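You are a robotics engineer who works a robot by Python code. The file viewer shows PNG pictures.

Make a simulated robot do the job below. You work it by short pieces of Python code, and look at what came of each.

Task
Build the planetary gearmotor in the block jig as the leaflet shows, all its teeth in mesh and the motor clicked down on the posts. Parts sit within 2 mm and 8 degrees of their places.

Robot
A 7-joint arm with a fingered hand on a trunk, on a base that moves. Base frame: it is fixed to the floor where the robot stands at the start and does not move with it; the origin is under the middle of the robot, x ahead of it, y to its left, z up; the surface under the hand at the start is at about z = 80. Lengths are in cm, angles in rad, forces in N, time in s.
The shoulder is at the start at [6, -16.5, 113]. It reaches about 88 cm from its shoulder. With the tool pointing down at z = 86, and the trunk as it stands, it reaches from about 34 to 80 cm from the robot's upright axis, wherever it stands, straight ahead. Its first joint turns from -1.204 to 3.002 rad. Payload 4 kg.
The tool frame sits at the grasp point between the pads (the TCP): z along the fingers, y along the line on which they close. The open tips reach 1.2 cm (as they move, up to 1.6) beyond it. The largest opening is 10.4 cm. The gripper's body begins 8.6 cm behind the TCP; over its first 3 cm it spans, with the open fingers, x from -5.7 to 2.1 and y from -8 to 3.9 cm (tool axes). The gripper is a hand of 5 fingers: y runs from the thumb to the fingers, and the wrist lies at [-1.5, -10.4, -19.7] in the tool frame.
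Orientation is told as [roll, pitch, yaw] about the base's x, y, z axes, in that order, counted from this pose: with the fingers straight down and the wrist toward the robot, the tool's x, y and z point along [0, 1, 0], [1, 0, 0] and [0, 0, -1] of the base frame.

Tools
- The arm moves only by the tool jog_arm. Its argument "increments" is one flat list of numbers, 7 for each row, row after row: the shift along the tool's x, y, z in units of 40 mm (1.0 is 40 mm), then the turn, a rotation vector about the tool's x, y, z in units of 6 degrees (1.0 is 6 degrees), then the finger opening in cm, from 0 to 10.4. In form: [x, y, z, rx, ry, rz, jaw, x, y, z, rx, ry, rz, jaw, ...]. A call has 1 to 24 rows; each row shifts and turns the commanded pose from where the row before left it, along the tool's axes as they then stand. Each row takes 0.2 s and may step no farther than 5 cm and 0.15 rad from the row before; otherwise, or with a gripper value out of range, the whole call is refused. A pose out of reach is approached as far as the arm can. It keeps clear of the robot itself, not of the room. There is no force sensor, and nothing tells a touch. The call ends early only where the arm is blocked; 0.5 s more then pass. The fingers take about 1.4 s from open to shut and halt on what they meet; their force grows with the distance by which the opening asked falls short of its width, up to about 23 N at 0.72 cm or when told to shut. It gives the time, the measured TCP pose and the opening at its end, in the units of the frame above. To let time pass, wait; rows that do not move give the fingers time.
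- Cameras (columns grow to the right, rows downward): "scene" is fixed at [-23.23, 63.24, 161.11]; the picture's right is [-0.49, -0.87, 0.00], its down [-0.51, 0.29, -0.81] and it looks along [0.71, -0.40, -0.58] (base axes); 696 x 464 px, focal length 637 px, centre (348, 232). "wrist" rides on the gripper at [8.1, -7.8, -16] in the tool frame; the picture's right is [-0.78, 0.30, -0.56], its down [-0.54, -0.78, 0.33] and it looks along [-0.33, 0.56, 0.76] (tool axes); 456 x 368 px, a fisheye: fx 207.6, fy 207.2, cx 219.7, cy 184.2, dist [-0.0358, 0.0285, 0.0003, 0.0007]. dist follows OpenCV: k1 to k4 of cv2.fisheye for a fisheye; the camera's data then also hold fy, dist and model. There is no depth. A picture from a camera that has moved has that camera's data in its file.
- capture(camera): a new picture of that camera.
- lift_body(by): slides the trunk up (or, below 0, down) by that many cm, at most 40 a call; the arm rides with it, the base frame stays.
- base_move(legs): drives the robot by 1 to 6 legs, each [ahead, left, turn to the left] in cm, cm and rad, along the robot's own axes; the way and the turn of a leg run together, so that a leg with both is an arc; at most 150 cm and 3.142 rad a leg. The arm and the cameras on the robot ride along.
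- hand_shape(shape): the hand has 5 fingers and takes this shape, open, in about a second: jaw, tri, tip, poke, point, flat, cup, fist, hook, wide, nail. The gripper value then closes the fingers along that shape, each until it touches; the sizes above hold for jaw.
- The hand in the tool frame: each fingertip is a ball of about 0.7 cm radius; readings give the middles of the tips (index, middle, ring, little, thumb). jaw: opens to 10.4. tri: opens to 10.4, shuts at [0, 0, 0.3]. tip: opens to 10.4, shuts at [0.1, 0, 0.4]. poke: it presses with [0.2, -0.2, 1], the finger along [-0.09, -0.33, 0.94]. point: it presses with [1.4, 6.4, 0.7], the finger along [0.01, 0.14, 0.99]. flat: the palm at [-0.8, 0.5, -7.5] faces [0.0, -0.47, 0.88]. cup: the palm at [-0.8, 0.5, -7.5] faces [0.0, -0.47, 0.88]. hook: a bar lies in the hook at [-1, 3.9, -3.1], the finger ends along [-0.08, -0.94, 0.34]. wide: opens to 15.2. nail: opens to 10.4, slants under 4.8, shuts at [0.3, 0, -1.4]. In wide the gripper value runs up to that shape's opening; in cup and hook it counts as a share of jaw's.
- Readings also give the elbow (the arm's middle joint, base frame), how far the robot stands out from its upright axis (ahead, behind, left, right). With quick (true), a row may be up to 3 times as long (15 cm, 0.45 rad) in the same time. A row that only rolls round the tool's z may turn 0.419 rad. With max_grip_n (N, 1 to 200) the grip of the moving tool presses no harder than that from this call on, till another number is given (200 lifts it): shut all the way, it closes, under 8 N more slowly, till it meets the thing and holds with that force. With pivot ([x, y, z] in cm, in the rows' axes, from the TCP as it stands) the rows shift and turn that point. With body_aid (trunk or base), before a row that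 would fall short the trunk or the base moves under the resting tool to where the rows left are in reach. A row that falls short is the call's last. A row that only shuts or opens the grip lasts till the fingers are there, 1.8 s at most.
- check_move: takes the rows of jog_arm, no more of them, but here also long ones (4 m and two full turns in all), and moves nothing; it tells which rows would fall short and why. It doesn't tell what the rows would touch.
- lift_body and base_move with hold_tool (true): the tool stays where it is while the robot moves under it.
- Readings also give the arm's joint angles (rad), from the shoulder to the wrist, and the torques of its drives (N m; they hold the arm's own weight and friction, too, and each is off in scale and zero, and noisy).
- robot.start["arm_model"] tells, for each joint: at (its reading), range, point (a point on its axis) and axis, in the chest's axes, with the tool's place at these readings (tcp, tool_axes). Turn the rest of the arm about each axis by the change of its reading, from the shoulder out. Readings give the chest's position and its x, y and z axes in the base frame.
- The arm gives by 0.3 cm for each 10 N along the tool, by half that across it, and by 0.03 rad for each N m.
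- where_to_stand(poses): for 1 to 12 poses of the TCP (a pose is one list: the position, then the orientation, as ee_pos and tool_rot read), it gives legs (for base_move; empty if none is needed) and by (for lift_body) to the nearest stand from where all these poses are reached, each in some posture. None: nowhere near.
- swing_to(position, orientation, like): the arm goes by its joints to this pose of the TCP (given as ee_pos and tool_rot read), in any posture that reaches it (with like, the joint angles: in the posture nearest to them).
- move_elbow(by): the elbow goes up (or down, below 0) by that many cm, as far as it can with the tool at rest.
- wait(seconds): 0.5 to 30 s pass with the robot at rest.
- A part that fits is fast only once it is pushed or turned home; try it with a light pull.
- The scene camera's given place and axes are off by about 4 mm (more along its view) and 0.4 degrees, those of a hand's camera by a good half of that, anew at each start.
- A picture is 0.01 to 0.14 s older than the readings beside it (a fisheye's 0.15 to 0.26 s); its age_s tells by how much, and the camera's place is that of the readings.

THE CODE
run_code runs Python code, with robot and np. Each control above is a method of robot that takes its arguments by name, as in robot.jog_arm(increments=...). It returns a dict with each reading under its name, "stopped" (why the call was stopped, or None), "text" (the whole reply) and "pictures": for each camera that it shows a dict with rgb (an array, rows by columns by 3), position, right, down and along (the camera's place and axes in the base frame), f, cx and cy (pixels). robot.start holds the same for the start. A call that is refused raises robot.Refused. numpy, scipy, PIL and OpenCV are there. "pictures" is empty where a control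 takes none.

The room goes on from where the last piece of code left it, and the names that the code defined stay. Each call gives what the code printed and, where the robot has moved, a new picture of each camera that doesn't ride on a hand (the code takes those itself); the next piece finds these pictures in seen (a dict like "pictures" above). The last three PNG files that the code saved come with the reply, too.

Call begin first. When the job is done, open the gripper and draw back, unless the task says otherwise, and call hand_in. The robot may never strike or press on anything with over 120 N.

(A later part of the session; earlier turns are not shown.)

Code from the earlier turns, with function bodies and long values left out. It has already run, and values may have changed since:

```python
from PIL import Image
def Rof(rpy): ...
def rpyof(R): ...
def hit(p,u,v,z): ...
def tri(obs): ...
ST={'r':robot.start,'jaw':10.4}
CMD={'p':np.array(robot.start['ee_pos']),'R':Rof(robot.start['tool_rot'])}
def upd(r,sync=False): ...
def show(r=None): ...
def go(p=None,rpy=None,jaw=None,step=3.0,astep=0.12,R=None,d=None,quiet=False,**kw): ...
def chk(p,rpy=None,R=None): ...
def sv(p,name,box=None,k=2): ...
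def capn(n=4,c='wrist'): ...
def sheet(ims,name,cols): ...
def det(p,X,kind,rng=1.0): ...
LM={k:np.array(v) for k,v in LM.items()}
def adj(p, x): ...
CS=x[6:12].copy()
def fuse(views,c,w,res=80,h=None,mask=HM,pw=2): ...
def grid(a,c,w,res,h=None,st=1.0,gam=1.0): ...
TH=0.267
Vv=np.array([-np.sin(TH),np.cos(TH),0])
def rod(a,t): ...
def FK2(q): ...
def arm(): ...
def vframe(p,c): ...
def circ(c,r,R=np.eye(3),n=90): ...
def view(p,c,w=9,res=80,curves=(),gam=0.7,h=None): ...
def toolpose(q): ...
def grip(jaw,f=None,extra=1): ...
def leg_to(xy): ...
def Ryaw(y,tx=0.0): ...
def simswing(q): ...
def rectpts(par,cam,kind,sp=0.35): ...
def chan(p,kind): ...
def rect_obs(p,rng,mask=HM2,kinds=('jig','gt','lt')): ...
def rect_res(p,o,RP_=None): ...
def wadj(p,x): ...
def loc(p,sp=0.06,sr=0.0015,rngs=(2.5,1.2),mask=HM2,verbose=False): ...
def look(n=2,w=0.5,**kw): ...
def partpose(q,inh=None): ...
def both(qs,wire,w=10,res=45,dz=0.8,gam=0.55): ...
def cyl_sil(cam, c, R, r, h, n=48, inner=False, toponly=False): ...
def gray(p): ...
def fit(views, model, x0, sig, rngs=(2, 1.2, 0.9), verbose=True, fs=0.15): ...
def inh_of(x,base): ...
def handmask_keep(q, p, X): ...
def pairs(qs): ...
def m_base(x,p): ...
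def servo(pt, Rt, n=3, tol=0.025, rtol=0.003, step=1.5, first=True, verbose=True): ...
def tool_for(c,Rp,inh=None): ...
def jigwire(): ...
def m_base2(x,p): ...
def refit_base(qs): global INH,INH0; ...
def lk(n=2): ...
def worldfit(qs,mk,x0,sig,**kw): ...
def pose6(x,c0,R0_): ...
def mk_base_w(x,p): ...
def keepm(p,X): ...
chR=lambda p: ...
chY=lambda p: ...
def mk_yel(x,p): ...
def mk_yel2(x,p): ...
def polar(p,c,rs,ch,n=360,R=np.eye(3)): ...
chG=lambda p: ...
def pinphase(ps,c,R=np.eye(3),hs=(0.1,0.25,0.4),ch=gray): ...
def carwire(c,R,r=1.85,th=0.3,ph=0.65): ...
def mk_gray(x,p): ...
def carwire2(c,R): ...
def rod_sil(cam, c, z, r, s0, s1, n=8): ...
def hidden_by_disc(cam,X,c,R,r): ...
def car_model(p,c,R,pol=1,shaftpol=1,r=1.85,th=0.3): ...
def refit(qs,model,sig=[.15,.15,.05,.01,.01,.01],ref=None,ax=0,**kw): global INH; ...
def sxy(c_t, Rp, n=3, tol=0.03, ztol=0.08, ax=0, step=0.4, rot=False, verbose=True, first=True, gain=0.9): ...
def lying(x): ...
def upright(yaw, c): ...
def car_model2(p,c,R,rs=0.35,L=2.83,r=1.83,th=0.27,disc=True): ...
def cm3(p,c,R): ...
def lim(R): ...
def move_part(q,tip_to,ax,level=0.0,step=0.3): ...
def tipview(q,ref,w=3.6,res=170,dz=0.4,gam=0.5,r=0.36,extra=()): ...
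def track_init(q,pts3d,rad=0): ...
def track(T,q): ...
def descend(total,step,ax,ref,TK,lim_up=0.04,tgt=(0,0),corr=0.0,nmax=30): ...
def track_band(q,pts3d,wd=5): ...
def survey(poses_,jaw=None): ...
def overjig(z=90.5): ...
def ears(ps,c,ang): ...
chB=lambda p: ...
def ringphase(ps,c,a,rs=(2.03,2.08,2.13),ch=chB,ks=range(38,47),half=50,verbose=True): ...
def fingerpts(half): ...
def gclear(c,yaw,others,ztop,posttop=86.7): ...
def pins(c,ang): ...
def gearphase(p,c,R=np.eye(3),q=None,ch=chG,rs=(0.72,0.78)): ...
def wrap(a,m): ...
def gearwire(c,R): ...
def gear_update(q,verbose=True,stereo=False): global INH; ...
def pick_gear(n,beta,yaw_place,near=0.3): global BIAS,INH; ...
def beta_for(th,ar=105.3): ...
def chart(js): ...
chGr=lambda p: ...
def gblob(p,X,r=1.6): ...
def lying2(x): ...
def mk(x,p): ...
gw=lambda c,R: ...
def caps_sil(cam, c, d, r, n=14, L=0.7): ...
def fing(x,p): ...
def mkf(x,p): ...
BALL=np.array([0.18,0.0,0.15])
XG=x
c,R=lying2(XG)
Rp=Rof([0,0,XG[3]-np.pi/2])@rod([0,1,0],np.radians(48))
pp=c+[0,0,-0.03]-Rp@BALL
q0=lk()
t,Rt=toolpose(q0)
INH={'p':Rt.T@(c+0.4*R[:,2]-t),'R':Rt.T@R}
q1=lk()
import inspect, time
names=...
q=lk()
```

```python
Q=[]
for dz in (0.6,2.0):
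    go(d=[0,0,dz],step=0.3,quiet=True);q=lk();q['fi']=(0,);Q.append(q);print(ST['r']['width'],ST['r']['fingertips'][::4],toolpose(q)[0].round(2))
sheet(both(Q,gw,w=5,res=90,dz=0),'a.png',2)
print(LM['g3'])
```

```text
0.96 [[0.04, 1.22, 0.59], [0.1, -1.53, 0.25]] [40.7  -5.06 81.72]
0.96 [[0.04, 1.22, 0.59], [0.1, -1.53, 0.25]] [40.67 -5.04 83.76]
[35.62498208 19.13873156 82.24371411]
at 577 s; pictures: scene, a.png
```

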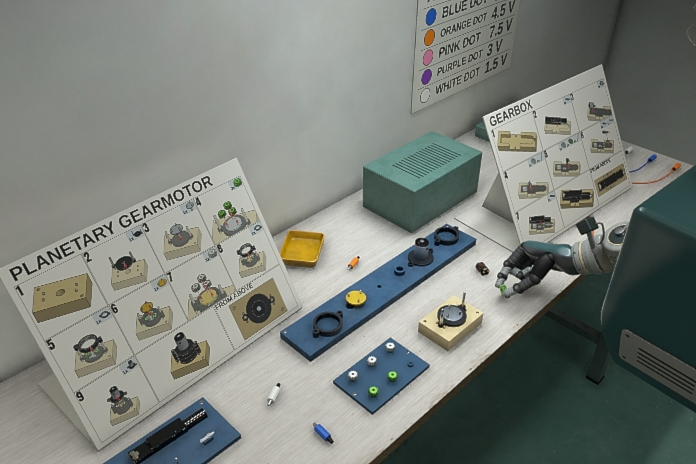

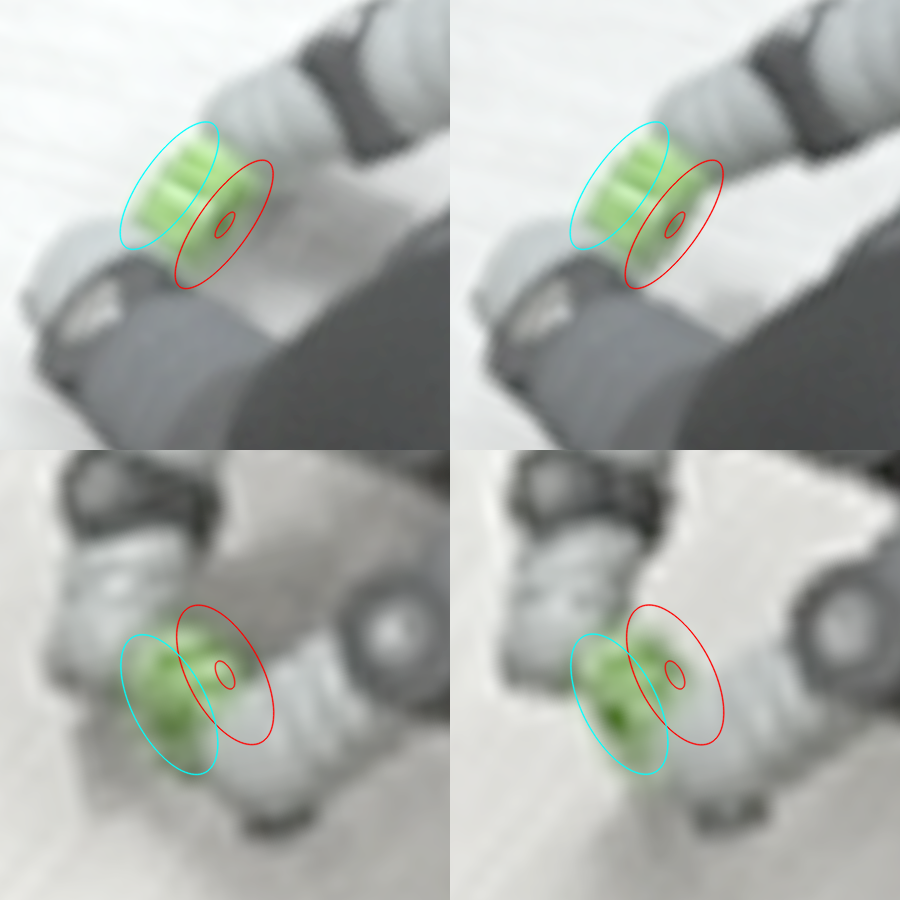

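```python
go([41,-5,86],R=Ryaw(0.0),step=1.5,astep=0.1);arm()
c=LM['g3']
for yw in (-0.2,0.0,0.3,0.6):
    pt,Rt,Rp=upright(yw,c+[0,0,3]);print(yw,pt.round(2),np.round(rpyof(Rt),2),'cam',(pt+Rt@[8.1,-7.8,-16]).round(1));chk(pt,R=Rt)
print(ST['r']['width'])
```

```text
t 579.7 pos [41.03, -5.24, 85.59] rot [-0.006, 0.001, -0.004] w 0.97 stop None | cmd [41. -5. 86.] [0. 0. 0.]
q [1.176, 1.073, -1.784, 2.398, 0.367, -1.424, 1.738] elbow [30.22, -37.41, 113.64] wrist [ 30.4  -6.4 105.5] clear leaflet/wall [25.9 53.6]
-0.2 [35.58 19.1  85.08] [-0.73 -0.   -0.2 ] cam [31.2 37.  91.7]
every row is in reach
fingertips at the last pose, as now bent (base frame): [[36.7, 18.4, 84.3], [36.0, 21.7, 89.2], [35.5, 21.1, 90.9], [35.3, 20.7, 92.0], [34.1, 19.0, 84.3]]
0.0 [35.59 19.09 85.08] [-0.73 -0.   -0.  ] cam [27.8 35.8 91.7]
every row is in reach
fingertips at the last pose, as now bent (base frame): [[36.8, 18.6, 84.3], [35.4, 21.7, 89.2], [35.1, 21.0, 90.9], [35.0, 20.6, 92.0], [34.1, 18.6, 84.3]]
0.3 [35.6  19.08 85.08] [-0.73 -0.    0.3 ] cam [23.2 32.7 91.7]
every row is in reach
fingertips at the last pose, as now bent (base frame): [[36.8, 18.9, 84.3], [34.6, 21.4, 89.2], [34.5, 20.7, 90.9], [34.5, 20.3, 92.1], [34.2, 18.1, 84.3]]
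0.6 [35.62 19.08 85.08] [-0.73 -0.    0.6 ] cam [19.7 28.4 91.7]
every row is in reach
fingertips at the last pose, as now bent (base frame): [[36.7, 19.3, 84.3], [33.9, 21.0, 89.2], [34.0, 20.3, 90.9], [34.1, 19.9, 92.0], [34.5, 17.7, 84.3]]
0.97
at 580 s; pictures: scene
```

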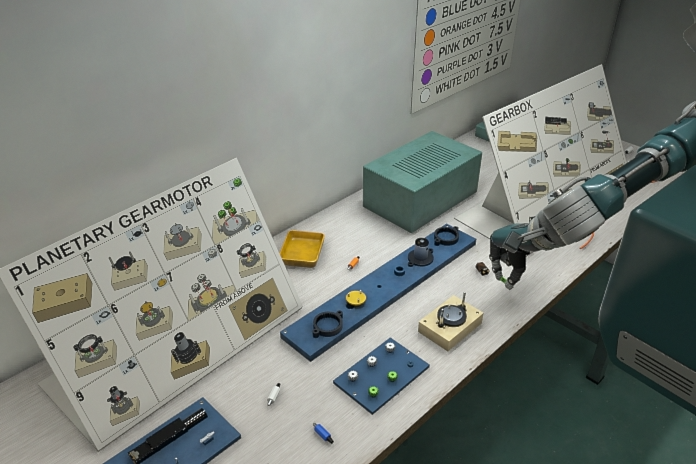

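```python
go([41,-4,89.5],step=2,quiet=True);go([36,19,89.5],step=2.5,quiet=True)
c=LM['g3'];Q=[]
for yw,ty in ((0.0,0.0),(0.7,0.0),(0.7,-0.35),(0.0,-0.35)):
    go([35.6,19.1,85.5],R=Ryaw(yw)@rod([0,1,0],ty),step=2,quiet=True);q=lk(3);q['fi']=(0,);Q.append(q);print(ST['r']['width'],toolpose(q)[0].round(2))
sheet(both(Q,gw,w=4.5,res=100,dz=-0.2),'a.png',4);arm();
```

```text
1.0 [35.69 18.57 84.95]
1.0 [35.8  18.78 84.92]
1.0 [35.83 18.73 85.12]
1.0 [35.67 18.76 85.09]
q [1.204, 0.009, -1.803, 1.808, 0.705, -2.019, 1.88] elbow [38.71, -4.44, 109.04] wrist [ 25.   24.4 104.2] clear leaflet/wall [25.9 48.3]
at 591 s; pictures: scene, a.png
```

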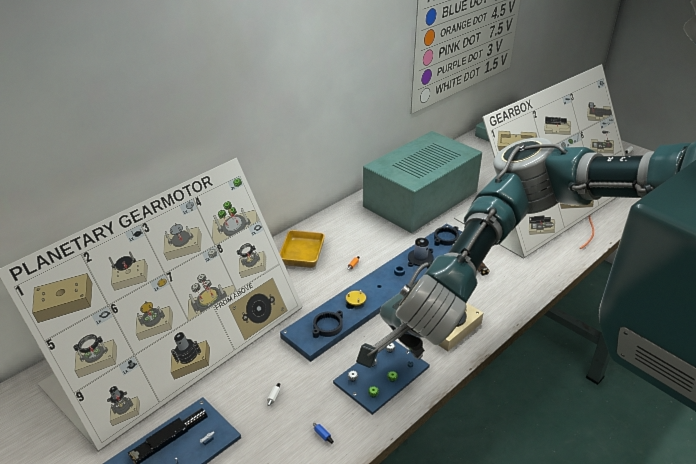

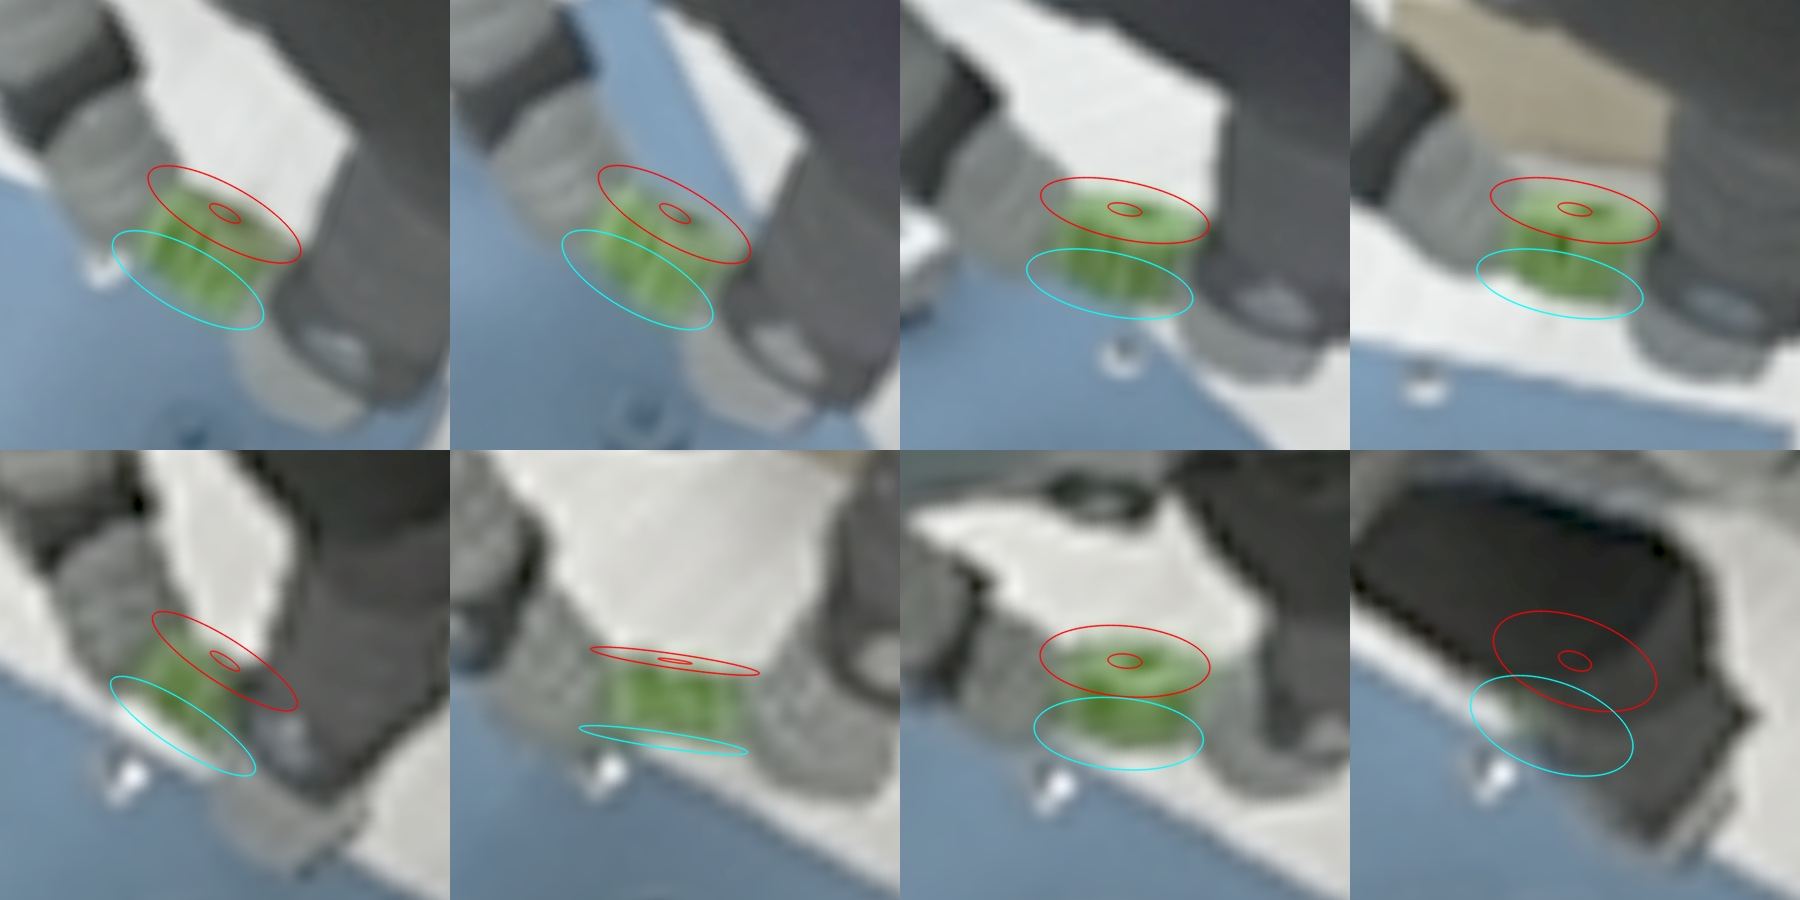

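```python
INH['p']=INH['p']+[0,-0.13,0]
for pp,yw,ty in (([35.6,19.1,85.5],-0.5,-0.73),([35.6,19.1,85.5],-0.8,-0.73),([35.6,19.1,86],0.9,0.6),([35.6,19.1,86],0.7,0.6),([35.6,19.1,86],1.6,-0.73)):
    R=Ryaw(yw)@rod([0,1,0],ty);print(yw,ty,'cam',(pp+R@[8.1,-7.8,-16]).round(1),'wrist',(pp+R@[-1.5,-10.4,-19.7]).round(1));chk(pp,R=R)
```

```text
-0.5 -0.73 cam [36.8 37.5 92. ] wrist [ 32.2  34.6 101.2]
every row is in reach
fingertips at the last pose, as now bent (base frame): [[36.6, 18.1, 84.7], [36.8, 21.5, 89.6], [36.2, 21.0, 91.3], [36.0, 20.7, 92.5], [34.3, 19.5, 84.8]]
-0.8 -0.73 cam [42.1 36.3 92. ] wrist [ 37.   34.9 101.2]
every row is in reach
fingertips at the last pose, as now bent (base frame): [[36.3, 17.9, 84.7], [37.6, 21.0, 89.6], [36.9, 20.8, 91.3], [36.5, 20.6, 92.5], [34.5, 19.9, 84.8]]
0.9 0.6 cam [ 32.6  11.5 103.8] wrist [ 38.8   3.3 101.4]
every row is in reach
fingertips at the last pose, as now bent (base frame): [[36.1, 19.9, 85.3], [38.4, 16.3, 89.5], [39.6, 14.9, 89.2], [40.6, 14.1, 89.1], [34.5, 17.7, 85.4]]
0.7 0.6 cam [ 31.1  12.3 103.8] wrist [ 35.6   2.9 101.4]
every row is in reach
fingertips at the last pose, as now bent (base frame): [[36.4, 19.7, 85.3], [37.9, 15.8, 89.5], [38.8, 14.2, 89.2], [39.5, 13.2, 89.1], [34.3, 18.0, 85.4]]
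1.6 -0.73 cam [19.1 10.8 92.5] wrist [ 23.9   8.4 101.7]
every row is in reach
fingertips at the last pose, as now bent (base frame): [[35.9, 19.9, 85.2], [32.9, 18.4, 90.1], [33.5, 18.2, 91.8], [34.0, 18.1, 93.0], [35.9, 17.2, 85.3]]
at 591 s; pictures: scene
```

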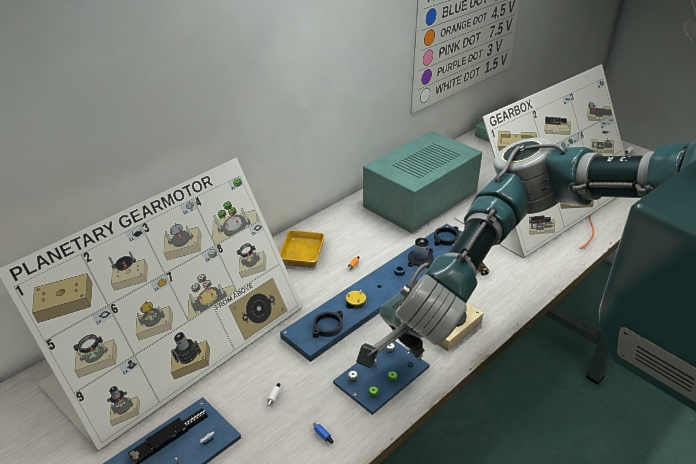

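```python
Q2=[]
for pp,yw,ty in (([35.6,19.1,88],0.8,0.65),([35.6,19.1,87],0.8,0.0),([35.6,19.1,86],-0.6,-0.73)):
    go(pp,R=Ryaw(yw)@rod([0,1,0],ty),step=2,quiet=True);q=lk(3);q['fi']=(0,);Q2.append(q);print(ST['r']['width'],toolpose(q)[0].round(2));arm()
gw=lambda c,R:[circ(c,0.85,R),circ(c,0.17,R),(circ(c-0.75*R[:,2],0.85,R),(0,255,255)),(circ(c-0.75*R[:,2],0.17,R),(0,255,255))]
sheet(both(Q2,gw,w=4,res=130,dz=-0.2),'a.png',3)
```

```text
1.0 [35.77 18.83 87.36]
q [1.258, 0.726, -1.845, 2.03, 0.866, -0.403, 1.232] elbow [37.05, -27.8, 113.18] wrist [ 37.7   2.3 102.5] clear leaflet/wall [23.8 46.1]
1.0 [35.86 18.71 86.53]
q [1.325, 0.442, -1.868, 2.161, 0.506, -1.197, 1.389] elbow [40.08, -18.71, 113.58] wrist [ 29.3  10.4 106.4] clear leaflet/wall [23.6 50.3]
0.0 [35.6  18.87 85.61]
q [1.41, -0.333, -2.089, 1.15, 1.532, -2.019, 2.065] elbow [35.73, 6.26, 116.07] wrist [ 33.7  34.8 101.2] clear leaflet/wall [36.3 42.8]
at 600 s; pictures: scene, a.png
```

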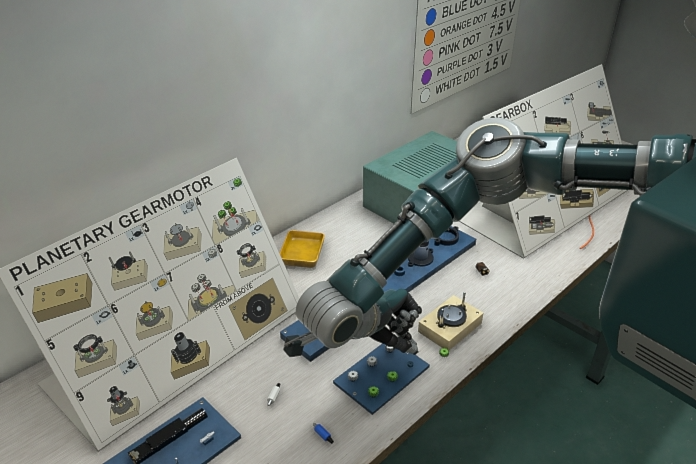

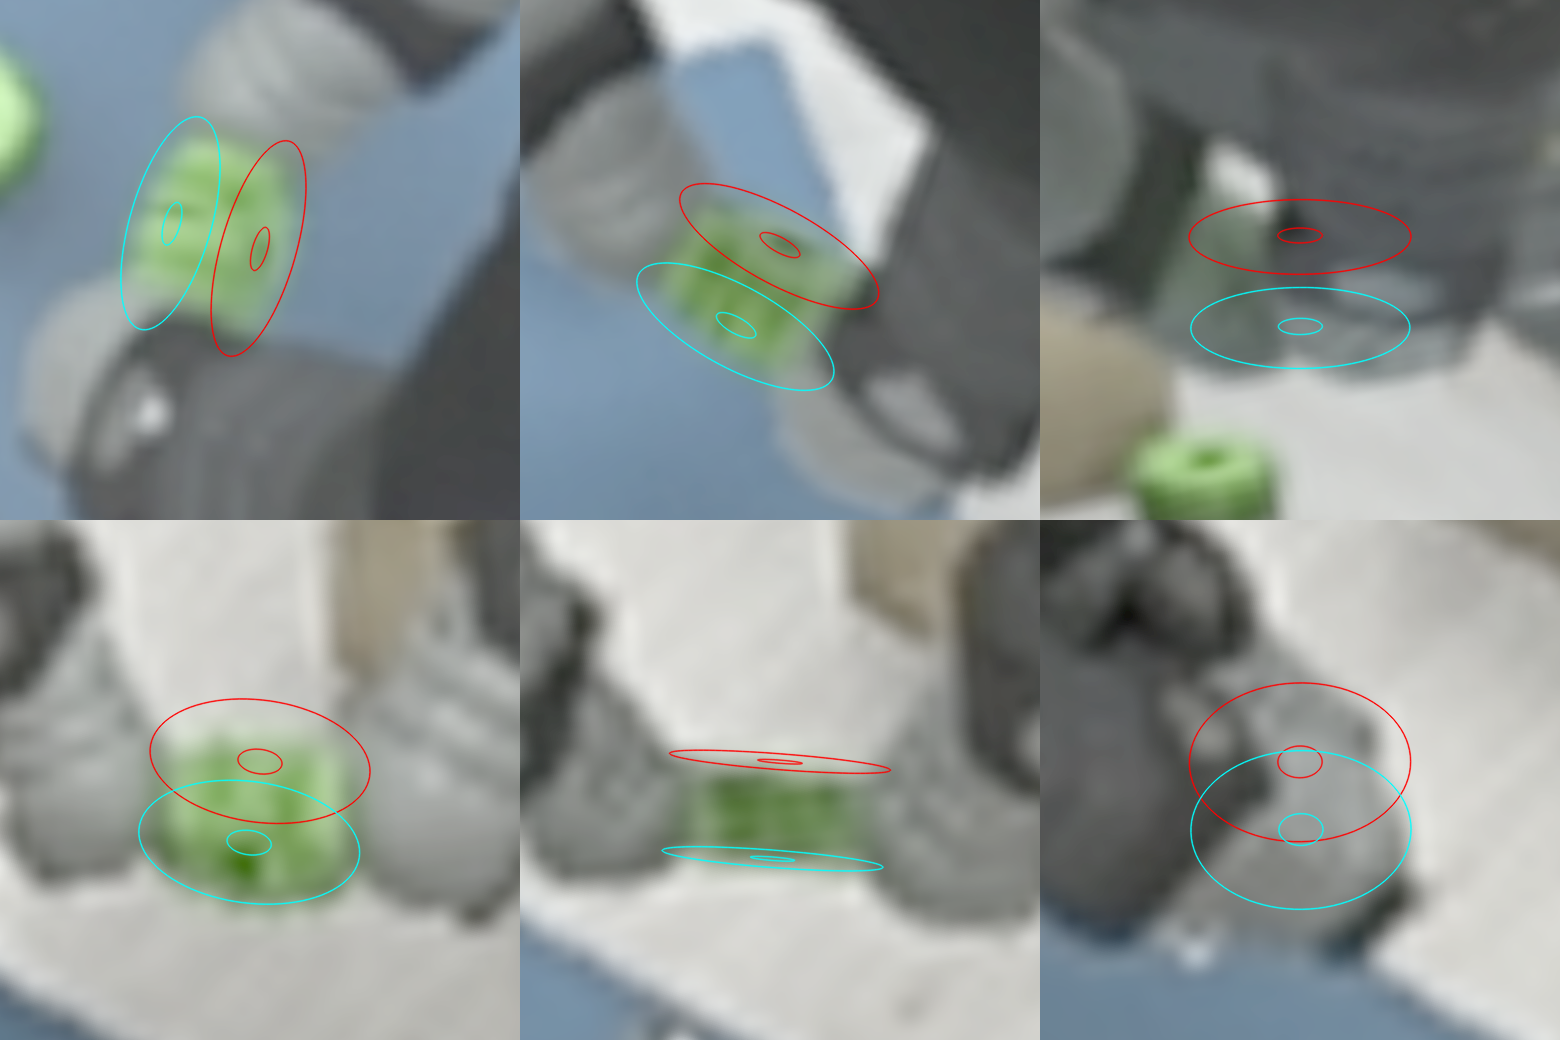

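```python
go([36,18,89],R=Ryaw(0.2),step=2,quiet=True)
S=adj(capn(3,'scene'),CS);G=hit(S,444,351.5,80.6);print(G)
Q=survey([([38,10,90],0.2),([39,7,90],-0.3),([39,13,90],0.9)],jaw=1.0)
G=np.array(tri([gblob(q,G) for q in Q]+[gblob(S,G)])[0]);print(G)
sheet([view(q,G,8,70,gam=0.8) for q in Q]+[view(S,G,8,70,gam=0.8)],'a.png',2)
Image.fromarray(grid(fuse(Q,[G[0],G[1],80.24],16,res=50),[G[0],G[1],80.24],16,50)).save('b.png')
```

```text
[35.51685483 12.15969547 80.6       ]
[35.79058971 11.88537852 80.4494499 ]
at 608 s; pictures: scene, a.png, b.png
```

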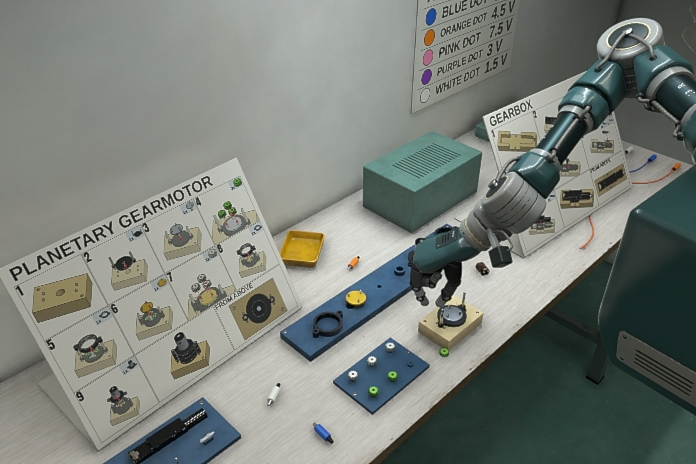

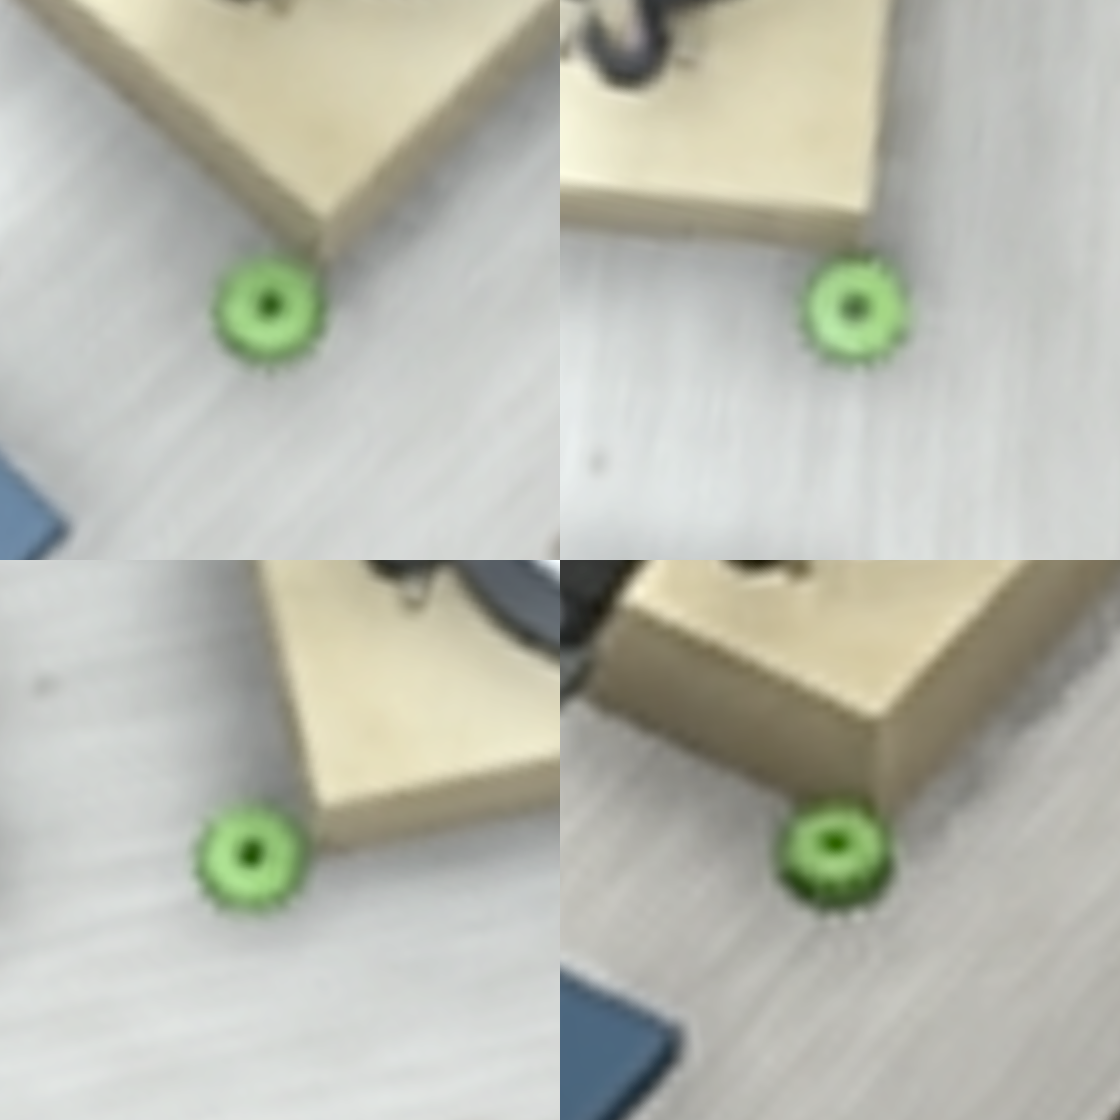

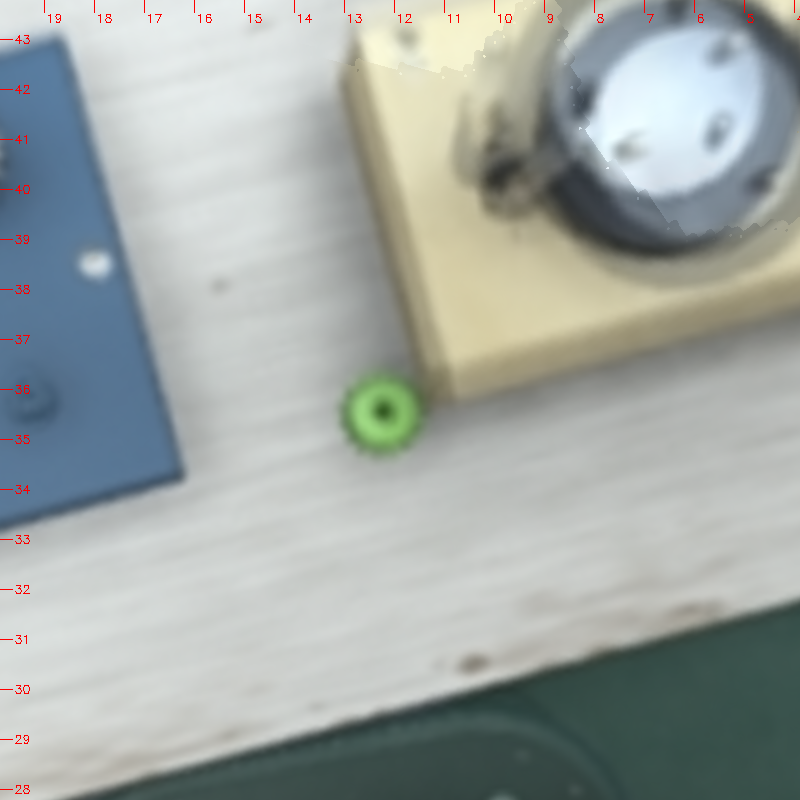

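```python
go([36,14,88.5],R=Ryaw(0.9),quiet=True)
upd(robot.hand_shape(shape='nail'));ST['jaw']=10.4
Q=[];ims=[];ims2=[]
for j in (4.0,2.7,1.7,0.8):
    grip(j,5,3);q=lk(4);q['fi']=(0,);Q.append(q);t,R=toolpose(q)
    cur=[(np.array([t+R@[0,-2.5,z],t+R@[0,2.5,z]]),(0,255,255) if z==0 else (255,0,0)) for z in (-1,0,1)]+[(np.array([t+R@[0,y,-1.5],t+R@[0,y,1.5]]),(0,255,255) if y==0 else (255,0,0)) for y in (-2,-1,0,1,2)]
    ims.append(view(q,t+R@[0,0,-1.2],8,58,cur,gam=0.6));ims2.append(view(q['S'],t+R@[0,0,-1.2],8,58,cur,gam=0.6))
sheet(ims+ims2,'a.png',4)
```

```text
w 4.08 [[0.2, 2.68, -1.43], [-0.92, -0.38, -4.72], [-2.48, -0.64, -5.53], [-3.56, -0.78, -6.12], [0.05, -2.77, -1.56]] None
w 2.67 [[0.17, 2.15, -1.38], [-0.92, -0.25, -4.65], [-2.48, -0.64, -5.53], [-3.66, -0.8, -6.09], [0.17, -2.19, -1.38]] None
w 1.74 [[0.32, 1.61, -1.4], [-0.92, -0.44, -4.72], [-2.47, -0.66, -5.59], [-3.63, -0.81, -6.28], [0.2, -1.63, -1.47]] None
w 0.87 [[0.31, 1.14, -1.34], [-0.86, -0.39, -4.77], [-2.44, -0.63, -5.46], [-3.72, -0.9, -6.26], [0.24, -1.17, -1.5]] None
at 620 s; pictures: scene, a.png
```

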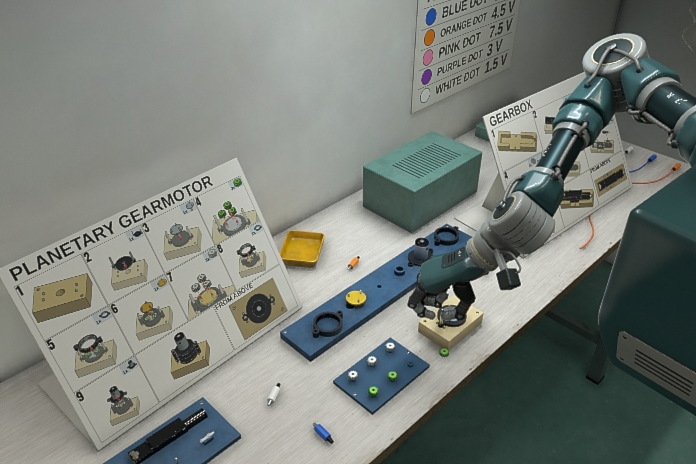

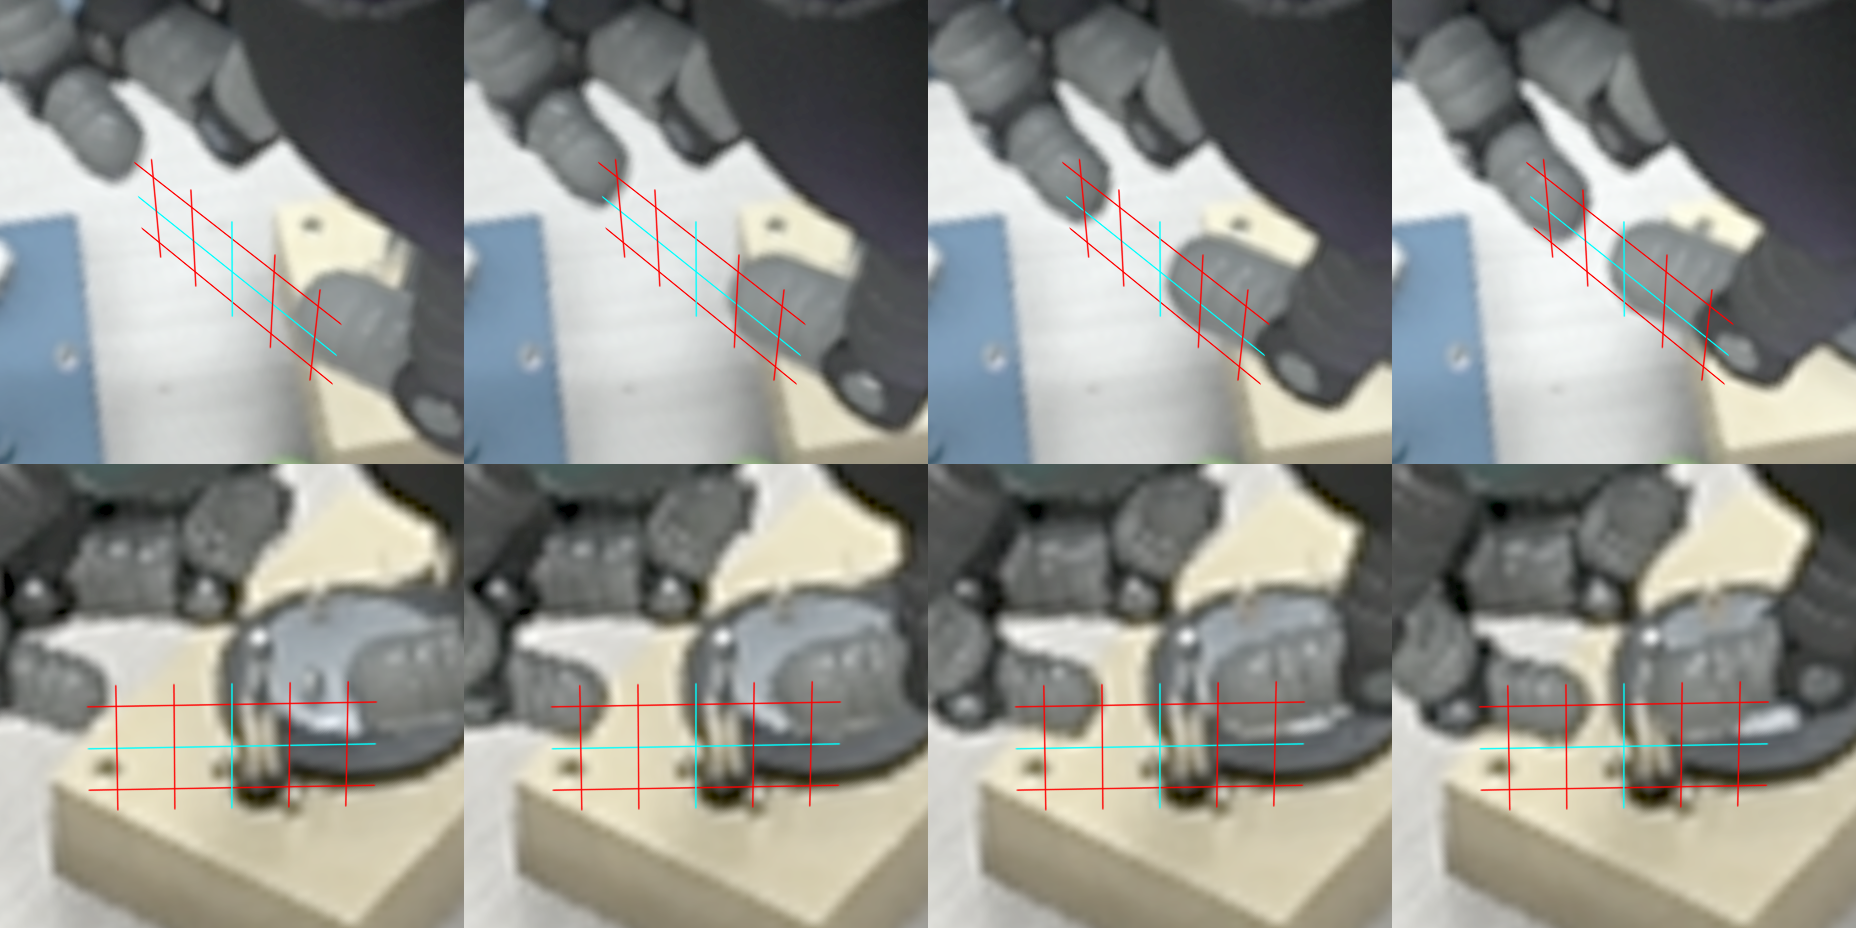

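```python
go([36,16,92],R=Ryaw(0.267),quiet=True)
upd(robot.hand_shape(shape='point'));ST['jaw']=10.4;print(ST['r']['fingertips'],ST['r']['width'])
G=np.array([35.5,12.25,80.85]);PT=np.array([1.4,6.4,0.7])
for yw in (0.0,0.267,0.5):
    R=Ryaw(yw);print(yw);chk(G-R@PT,R=R);chk(G+[-2.6,0.4,0]-R@PT,R=R)
q=lk(3);t,R=toolpose(q)
sheet([view(p,t+R@[0,3,-3],16,45,[(np.array([t+R@PT]),(255,0,0))],gam=0.6) for p in (q,q['S'])],'a.png',2)
```

```text
[[1.33, 6.39, -0.16], [-1.0, -0.84, -5.31], [-2.44, -1.11, -5.7], [-3.83, -1.12, -6.2], [1.86, 3.4, -2.84]] 9.61
0.0
every row is in reach
fingertips at the last pose, as now bent (base frame): [[35.6, 11.9, 81.2], [28.4, 9.5, 86.4], [28.1, 8.1, 86.8], [28.1, 6.7, 87.4], [32.6, 12.4, 83.9]]
every row is in reach
fingertips at the last pose, as now bent (base frame): [[33.0, 12.3, 81.2], [25.8, 9.9, 86.4], [25.5, 8.5, 86.8], [25.5, 7.1, 87.3], [30.0, 12.8, 83.9]]
0.267
every row is in reach
fingertips at the last pose, as now bent (base frame): [[35.6, 11.9, 81.2], [29.3, 7.7, 86.4], [29.4, 6.3, 86.9], [29.8, 5.0, 87.4], [32.6, 11.6, 83.9]]
every row is in reach
fingertips at the last pose, as now bent (base frame): [[33.0, 12.3, 81.2], [26.7, 8.1, 86.4], [26.8, 6.7, 86.9], [27.2, 5.3, 87.4], [30.0, 12.0, 83.9]]
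0.5
every row is in reach
fingertips at the last pose, as now bent (base frame): [[35.6, 11.9, 81.2], [30.4, 6.4, 86.5], [30.9, 5.0, 86.9], [31.5, 3.8, 87.4], [32.7, 10.9, 83.9]]
every row is in reach
fingertips at the last pose, as now bent (base frame): [[33.0, 12.3, 81.2], [27.8, 6.8, 86.5], [28.3, 5.4, 86.9], [28.9, 4.2, 87.4], [30.1, 11.3, 83.9]]
at 624 s; pictures: scene, a.png
```

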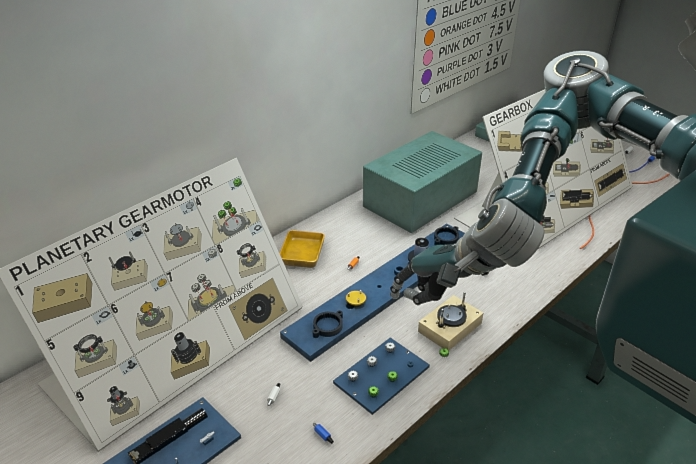

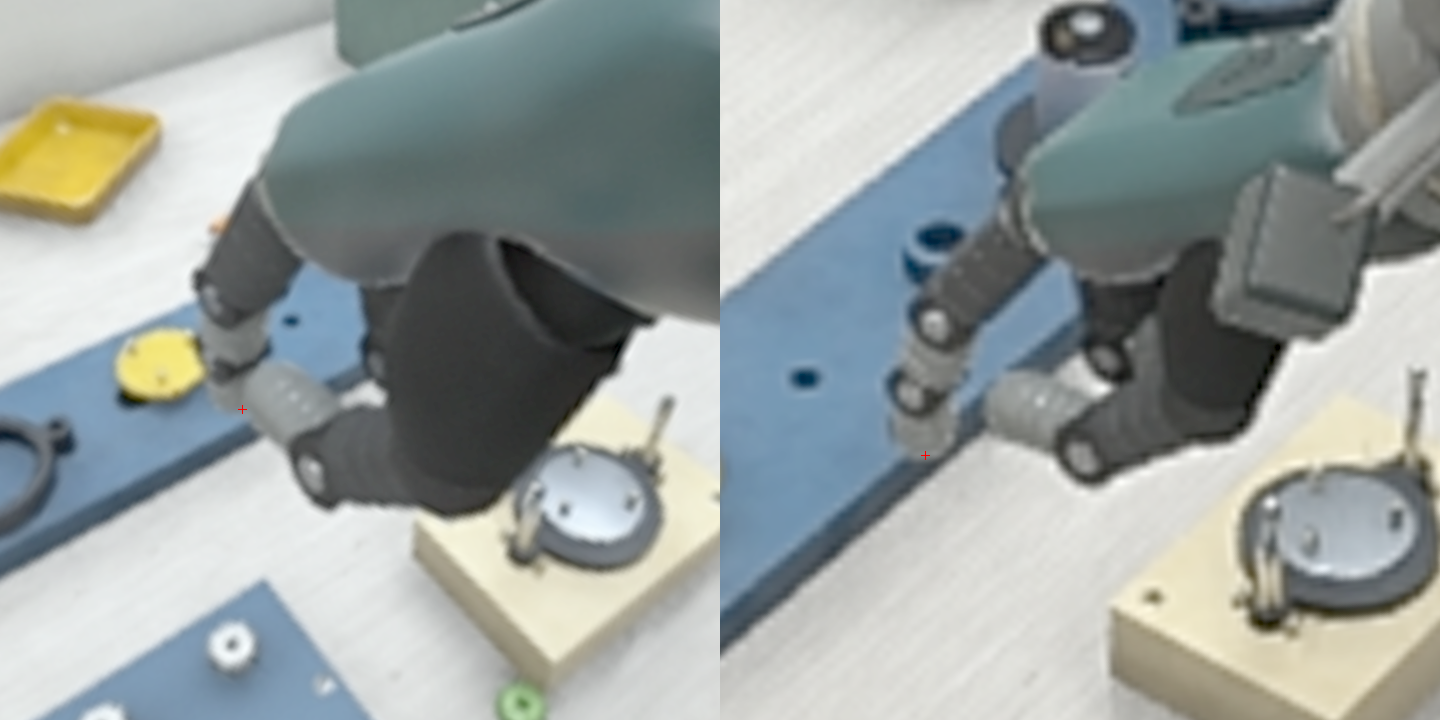

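```python
PB=np.array([1.4,6.4,-0.25]);Rp_=Ryaw(0.267)@rod([0,1,0],-0.2)
Uv=np.array([np.cos(TH),np.sin(TH),0]);print(Vv)
G=np.array([35.52,12.25,80.86])
Q=[]
go(G+[0,0,8]-Rp_@PB,R=Rp_,quiet=True);q=lk(3);Q.append(q);arm()
BIAS={'p':CMD['p']-toolpose(q)[0],'R':np.eye(3)}
q=servo(G+0.1*Vv+[0,0,3.6]-Rp_@PB,Rp_,n=1,tol=0.07,rtol=0.02);q=lk(3);Q.append(q)
ob=[]
for p in (Q[0],Q[1],Q[0]['S']):
    d=det(p,G,'gh',0.35);print(d)
    if d: ob.append((p,*d[0]))
print(tri(ob))
def pball(q):
    t,R=toolpose(q);return t+R@PB
def ballw(p,c,r=0.68):
    a,ex,ey=vframe(p,c);return (circ(c,r,np.array([ex,ey,a]).T),(255,255,0))
sheet([view(p,G+[0,0,1.5],7,90,[ballw(p,pball(q)),circ(G,0.17),circ(G,0.85)],gam=0.7) for p in (q,q['S'])],'a.png',2)
```

```text
[-0.26383893  0.96456675  0.        ]
q [1.482, 0.237, -2.08, 2.416, 0.688, -1.833, 2.142] elbow [41.67, -11.59, 117.72] wrist [ 19.1   8.5 108.4] clear leaflet/wall [24.5 47.2]
  err [0.159 0.014 0.085] [ 0.0021 -0.001   0.0017]
  err [-0.02  -0.003  0.098] [ 0.0015 -0.001   0.0017]
(array([179.50696675, 178.75476954]), np.float32(0.9672011), array([35.46246497, 12.21950648, 80.86      ]))
(array([203.61995086, 172.69260562]), np.float32(0.83949304), array([35.48120679, 12.21482491, 80.86      ]))
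(array([443.94868  , 350.6543399]), np.float32(0.9454941), array([35.49221427, 12.21580397, 80.86      ]))
(array([35.48150313, 12.21604391, 80.85619854]), [array([ 0.1, -0.1]), array([-0., -0.]), array([0. , 0.1])])
at 629 s; pictures: scene, a.png
```

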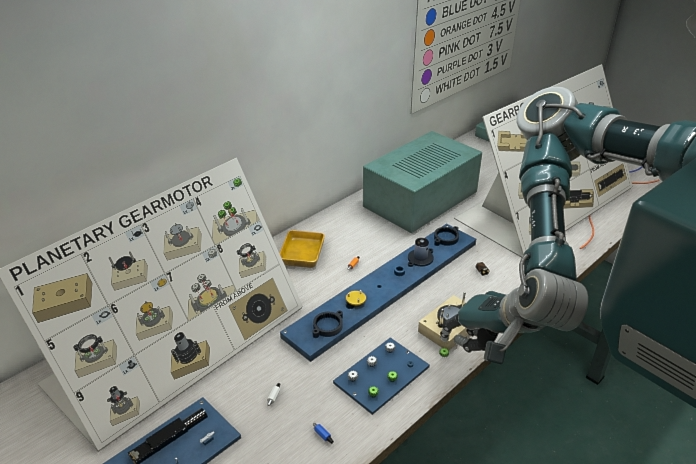

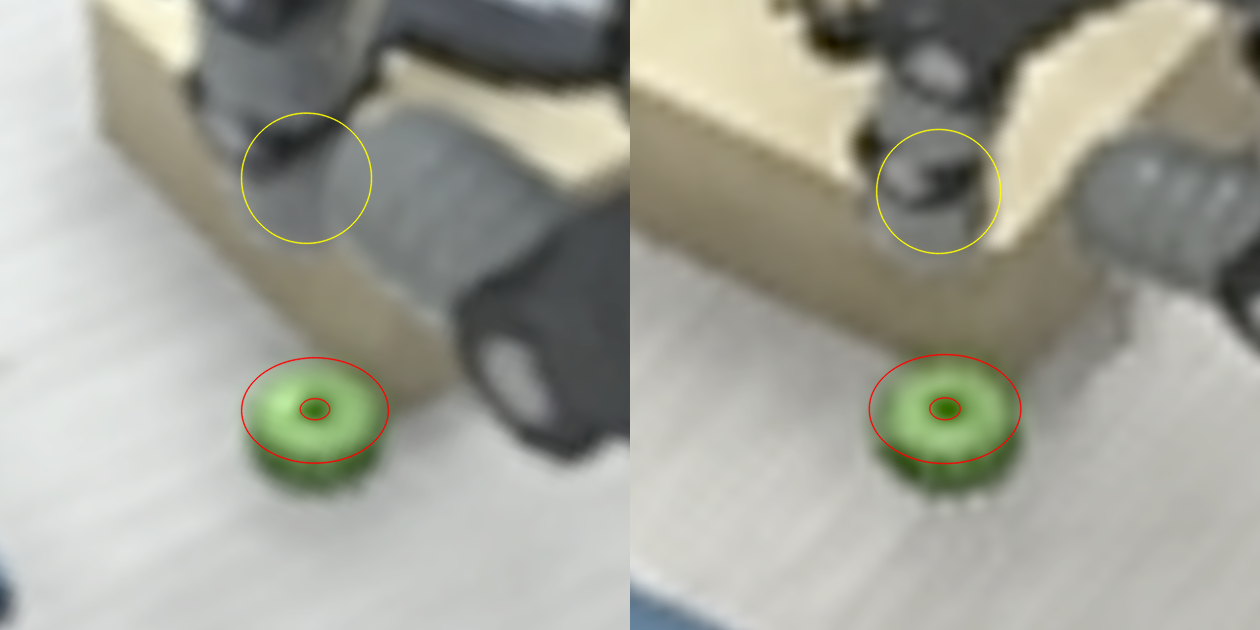

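```python
G=np.array([35.48,12.216,80.856]);PB=np.array([1.48,6.52,-0.1])
q=servo(G+0.08*Vv+[0,0,1.2]-Rp_@PB,Rp_,n=1,tol=0.07,rtol=0.02,step=0.8)
L=[]
for i in range(6):
    e=G+0.08*Vv-pball(q);go(d=[e[0]*0.7,e[1]*0.7,-0.12],quiet=True);q=look(1,0.5);L.append(q)
    h=pball(q)-G;print(h.round(3),'cmd-z',round(CMD['p'][2]-toolpose(q)[0][2],2),ST['r']['fingertips'][0],ST['r']['joint torques'])
    if h[2]<0.66: break
q=lk(3)
sheet([view(p,G+[0,0,0.8],6,100,[ballw(p,pball(q)),circ(G,0.85)],gam=0.7) for p in (q,q['S'])],'a.png',2)
```

```text
err [-0.011  0.024 -0.143] [ 0.0016 -0.0006  0.0019]
  err [-0.009  0.034  0.055] [ 0.0029 -0.0016  0.0024]
[-0.021  0.155  0.987] cmd-z 0.41 [1.47, 6.17, -0.03] [10.92, 0.15, 3.42, 3.07, -0.57, -0.74, 0.14]
[0.005 0.128 0.87 ] cmd-z 0.4 [1.47, 6.17, -0.03] [10.46, 0.41, 3.43, 3.27, -0.57, -0.73, 0.15]
[-0.039 -0.005  0.743] cmd-z 0.41 [1.47, 6.17, -0.03] [10.49, 0.45, 3.44, 3.22, -0.6, -0.76, 0.15]
[0.036 0.076 0.63 ] cmd-z 0.4 [1.47, 6.17, -0.03] [10.29, -0.02, 3.41, 3.34, -0.6, -0.76, 0.12]
at 636 s; pictures: scene, a.png
```

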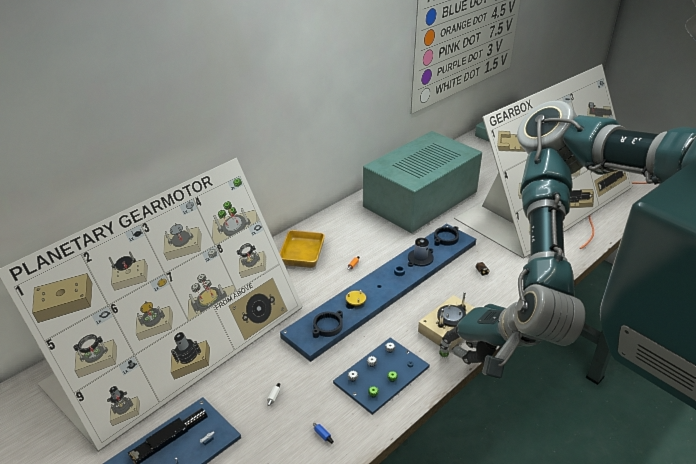

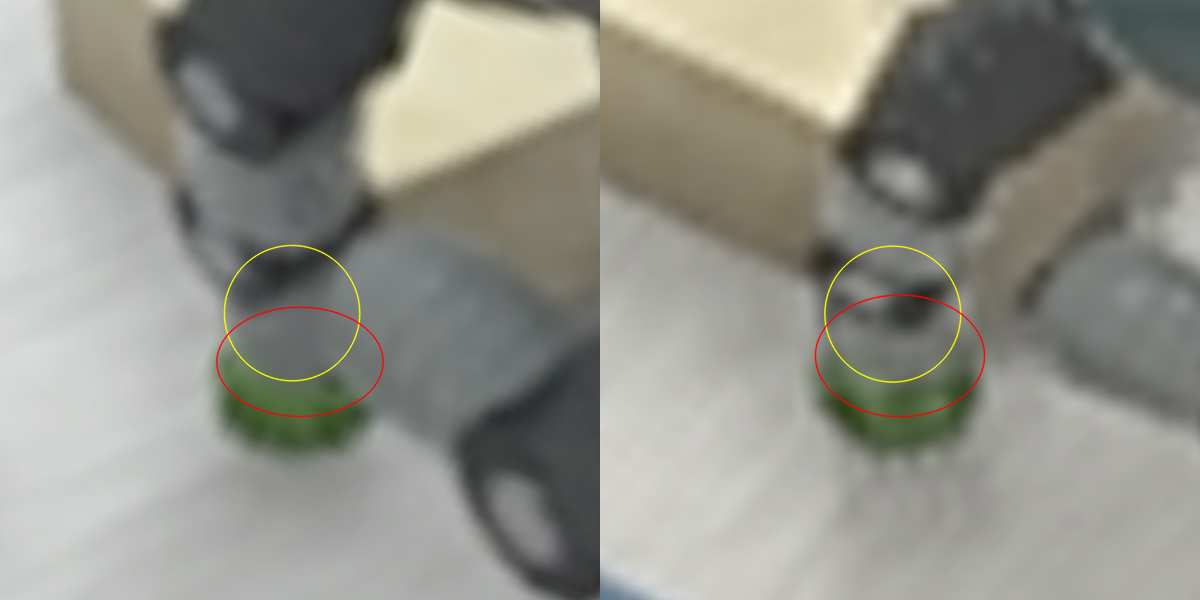

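```python
L=[]
for i in range(2):
    go(d=[0,0,-0.09],quiet=True);q=look(1,0.5)
    h=pball(q)-G;print(h.round(3),'cmd-z',round(CMD['p'][2]-toolpose(q)[0][2],2),ST['r']['fingertips'][0],ST['r']['joint torques'])
go(d=-0.5*Uv+0.25*Vv,step=0.15,quiet=True);q=lk(3)
h=pball(q)-G;print(h.round(3),'cmd-z',round(CMD['p'][2]-toolpose(q)[0][2],2),ST['r']['fingertips'][0],ST['r']['joint torques'])
sheet([view(p,G+[0,0,0.8],6,100,[ballw(p,pball(q)),circ(G,0.85),(circ(G-[0,0,0.6],0.85),(0,255,255))],gam=0.7) for p in (q,q['S'])],'a.png',2)
```

```text
[-0.012  0.094  0.594] cmd-z 0.36 [1.37, 6.31, 0.03] [10.48, 0.73, 3.4, 3.23, -0.54, -0.72, 0.19]
[0.016 0.126 0.544] cmd-z 0.34 [1.37, 6.4, -0.04] [10.07, -0.01, 2.94, 3.14, -0.33, -0.54, 0.08]
[-0.491  0.175  0.539] cmd-z 0.38 [1.43, 6.23, 0.01] [9.55, -0.1, 2.28, 3.2, -0.06, -0.29, 0.05]
at 641 s; pictures: scene, a.png
```

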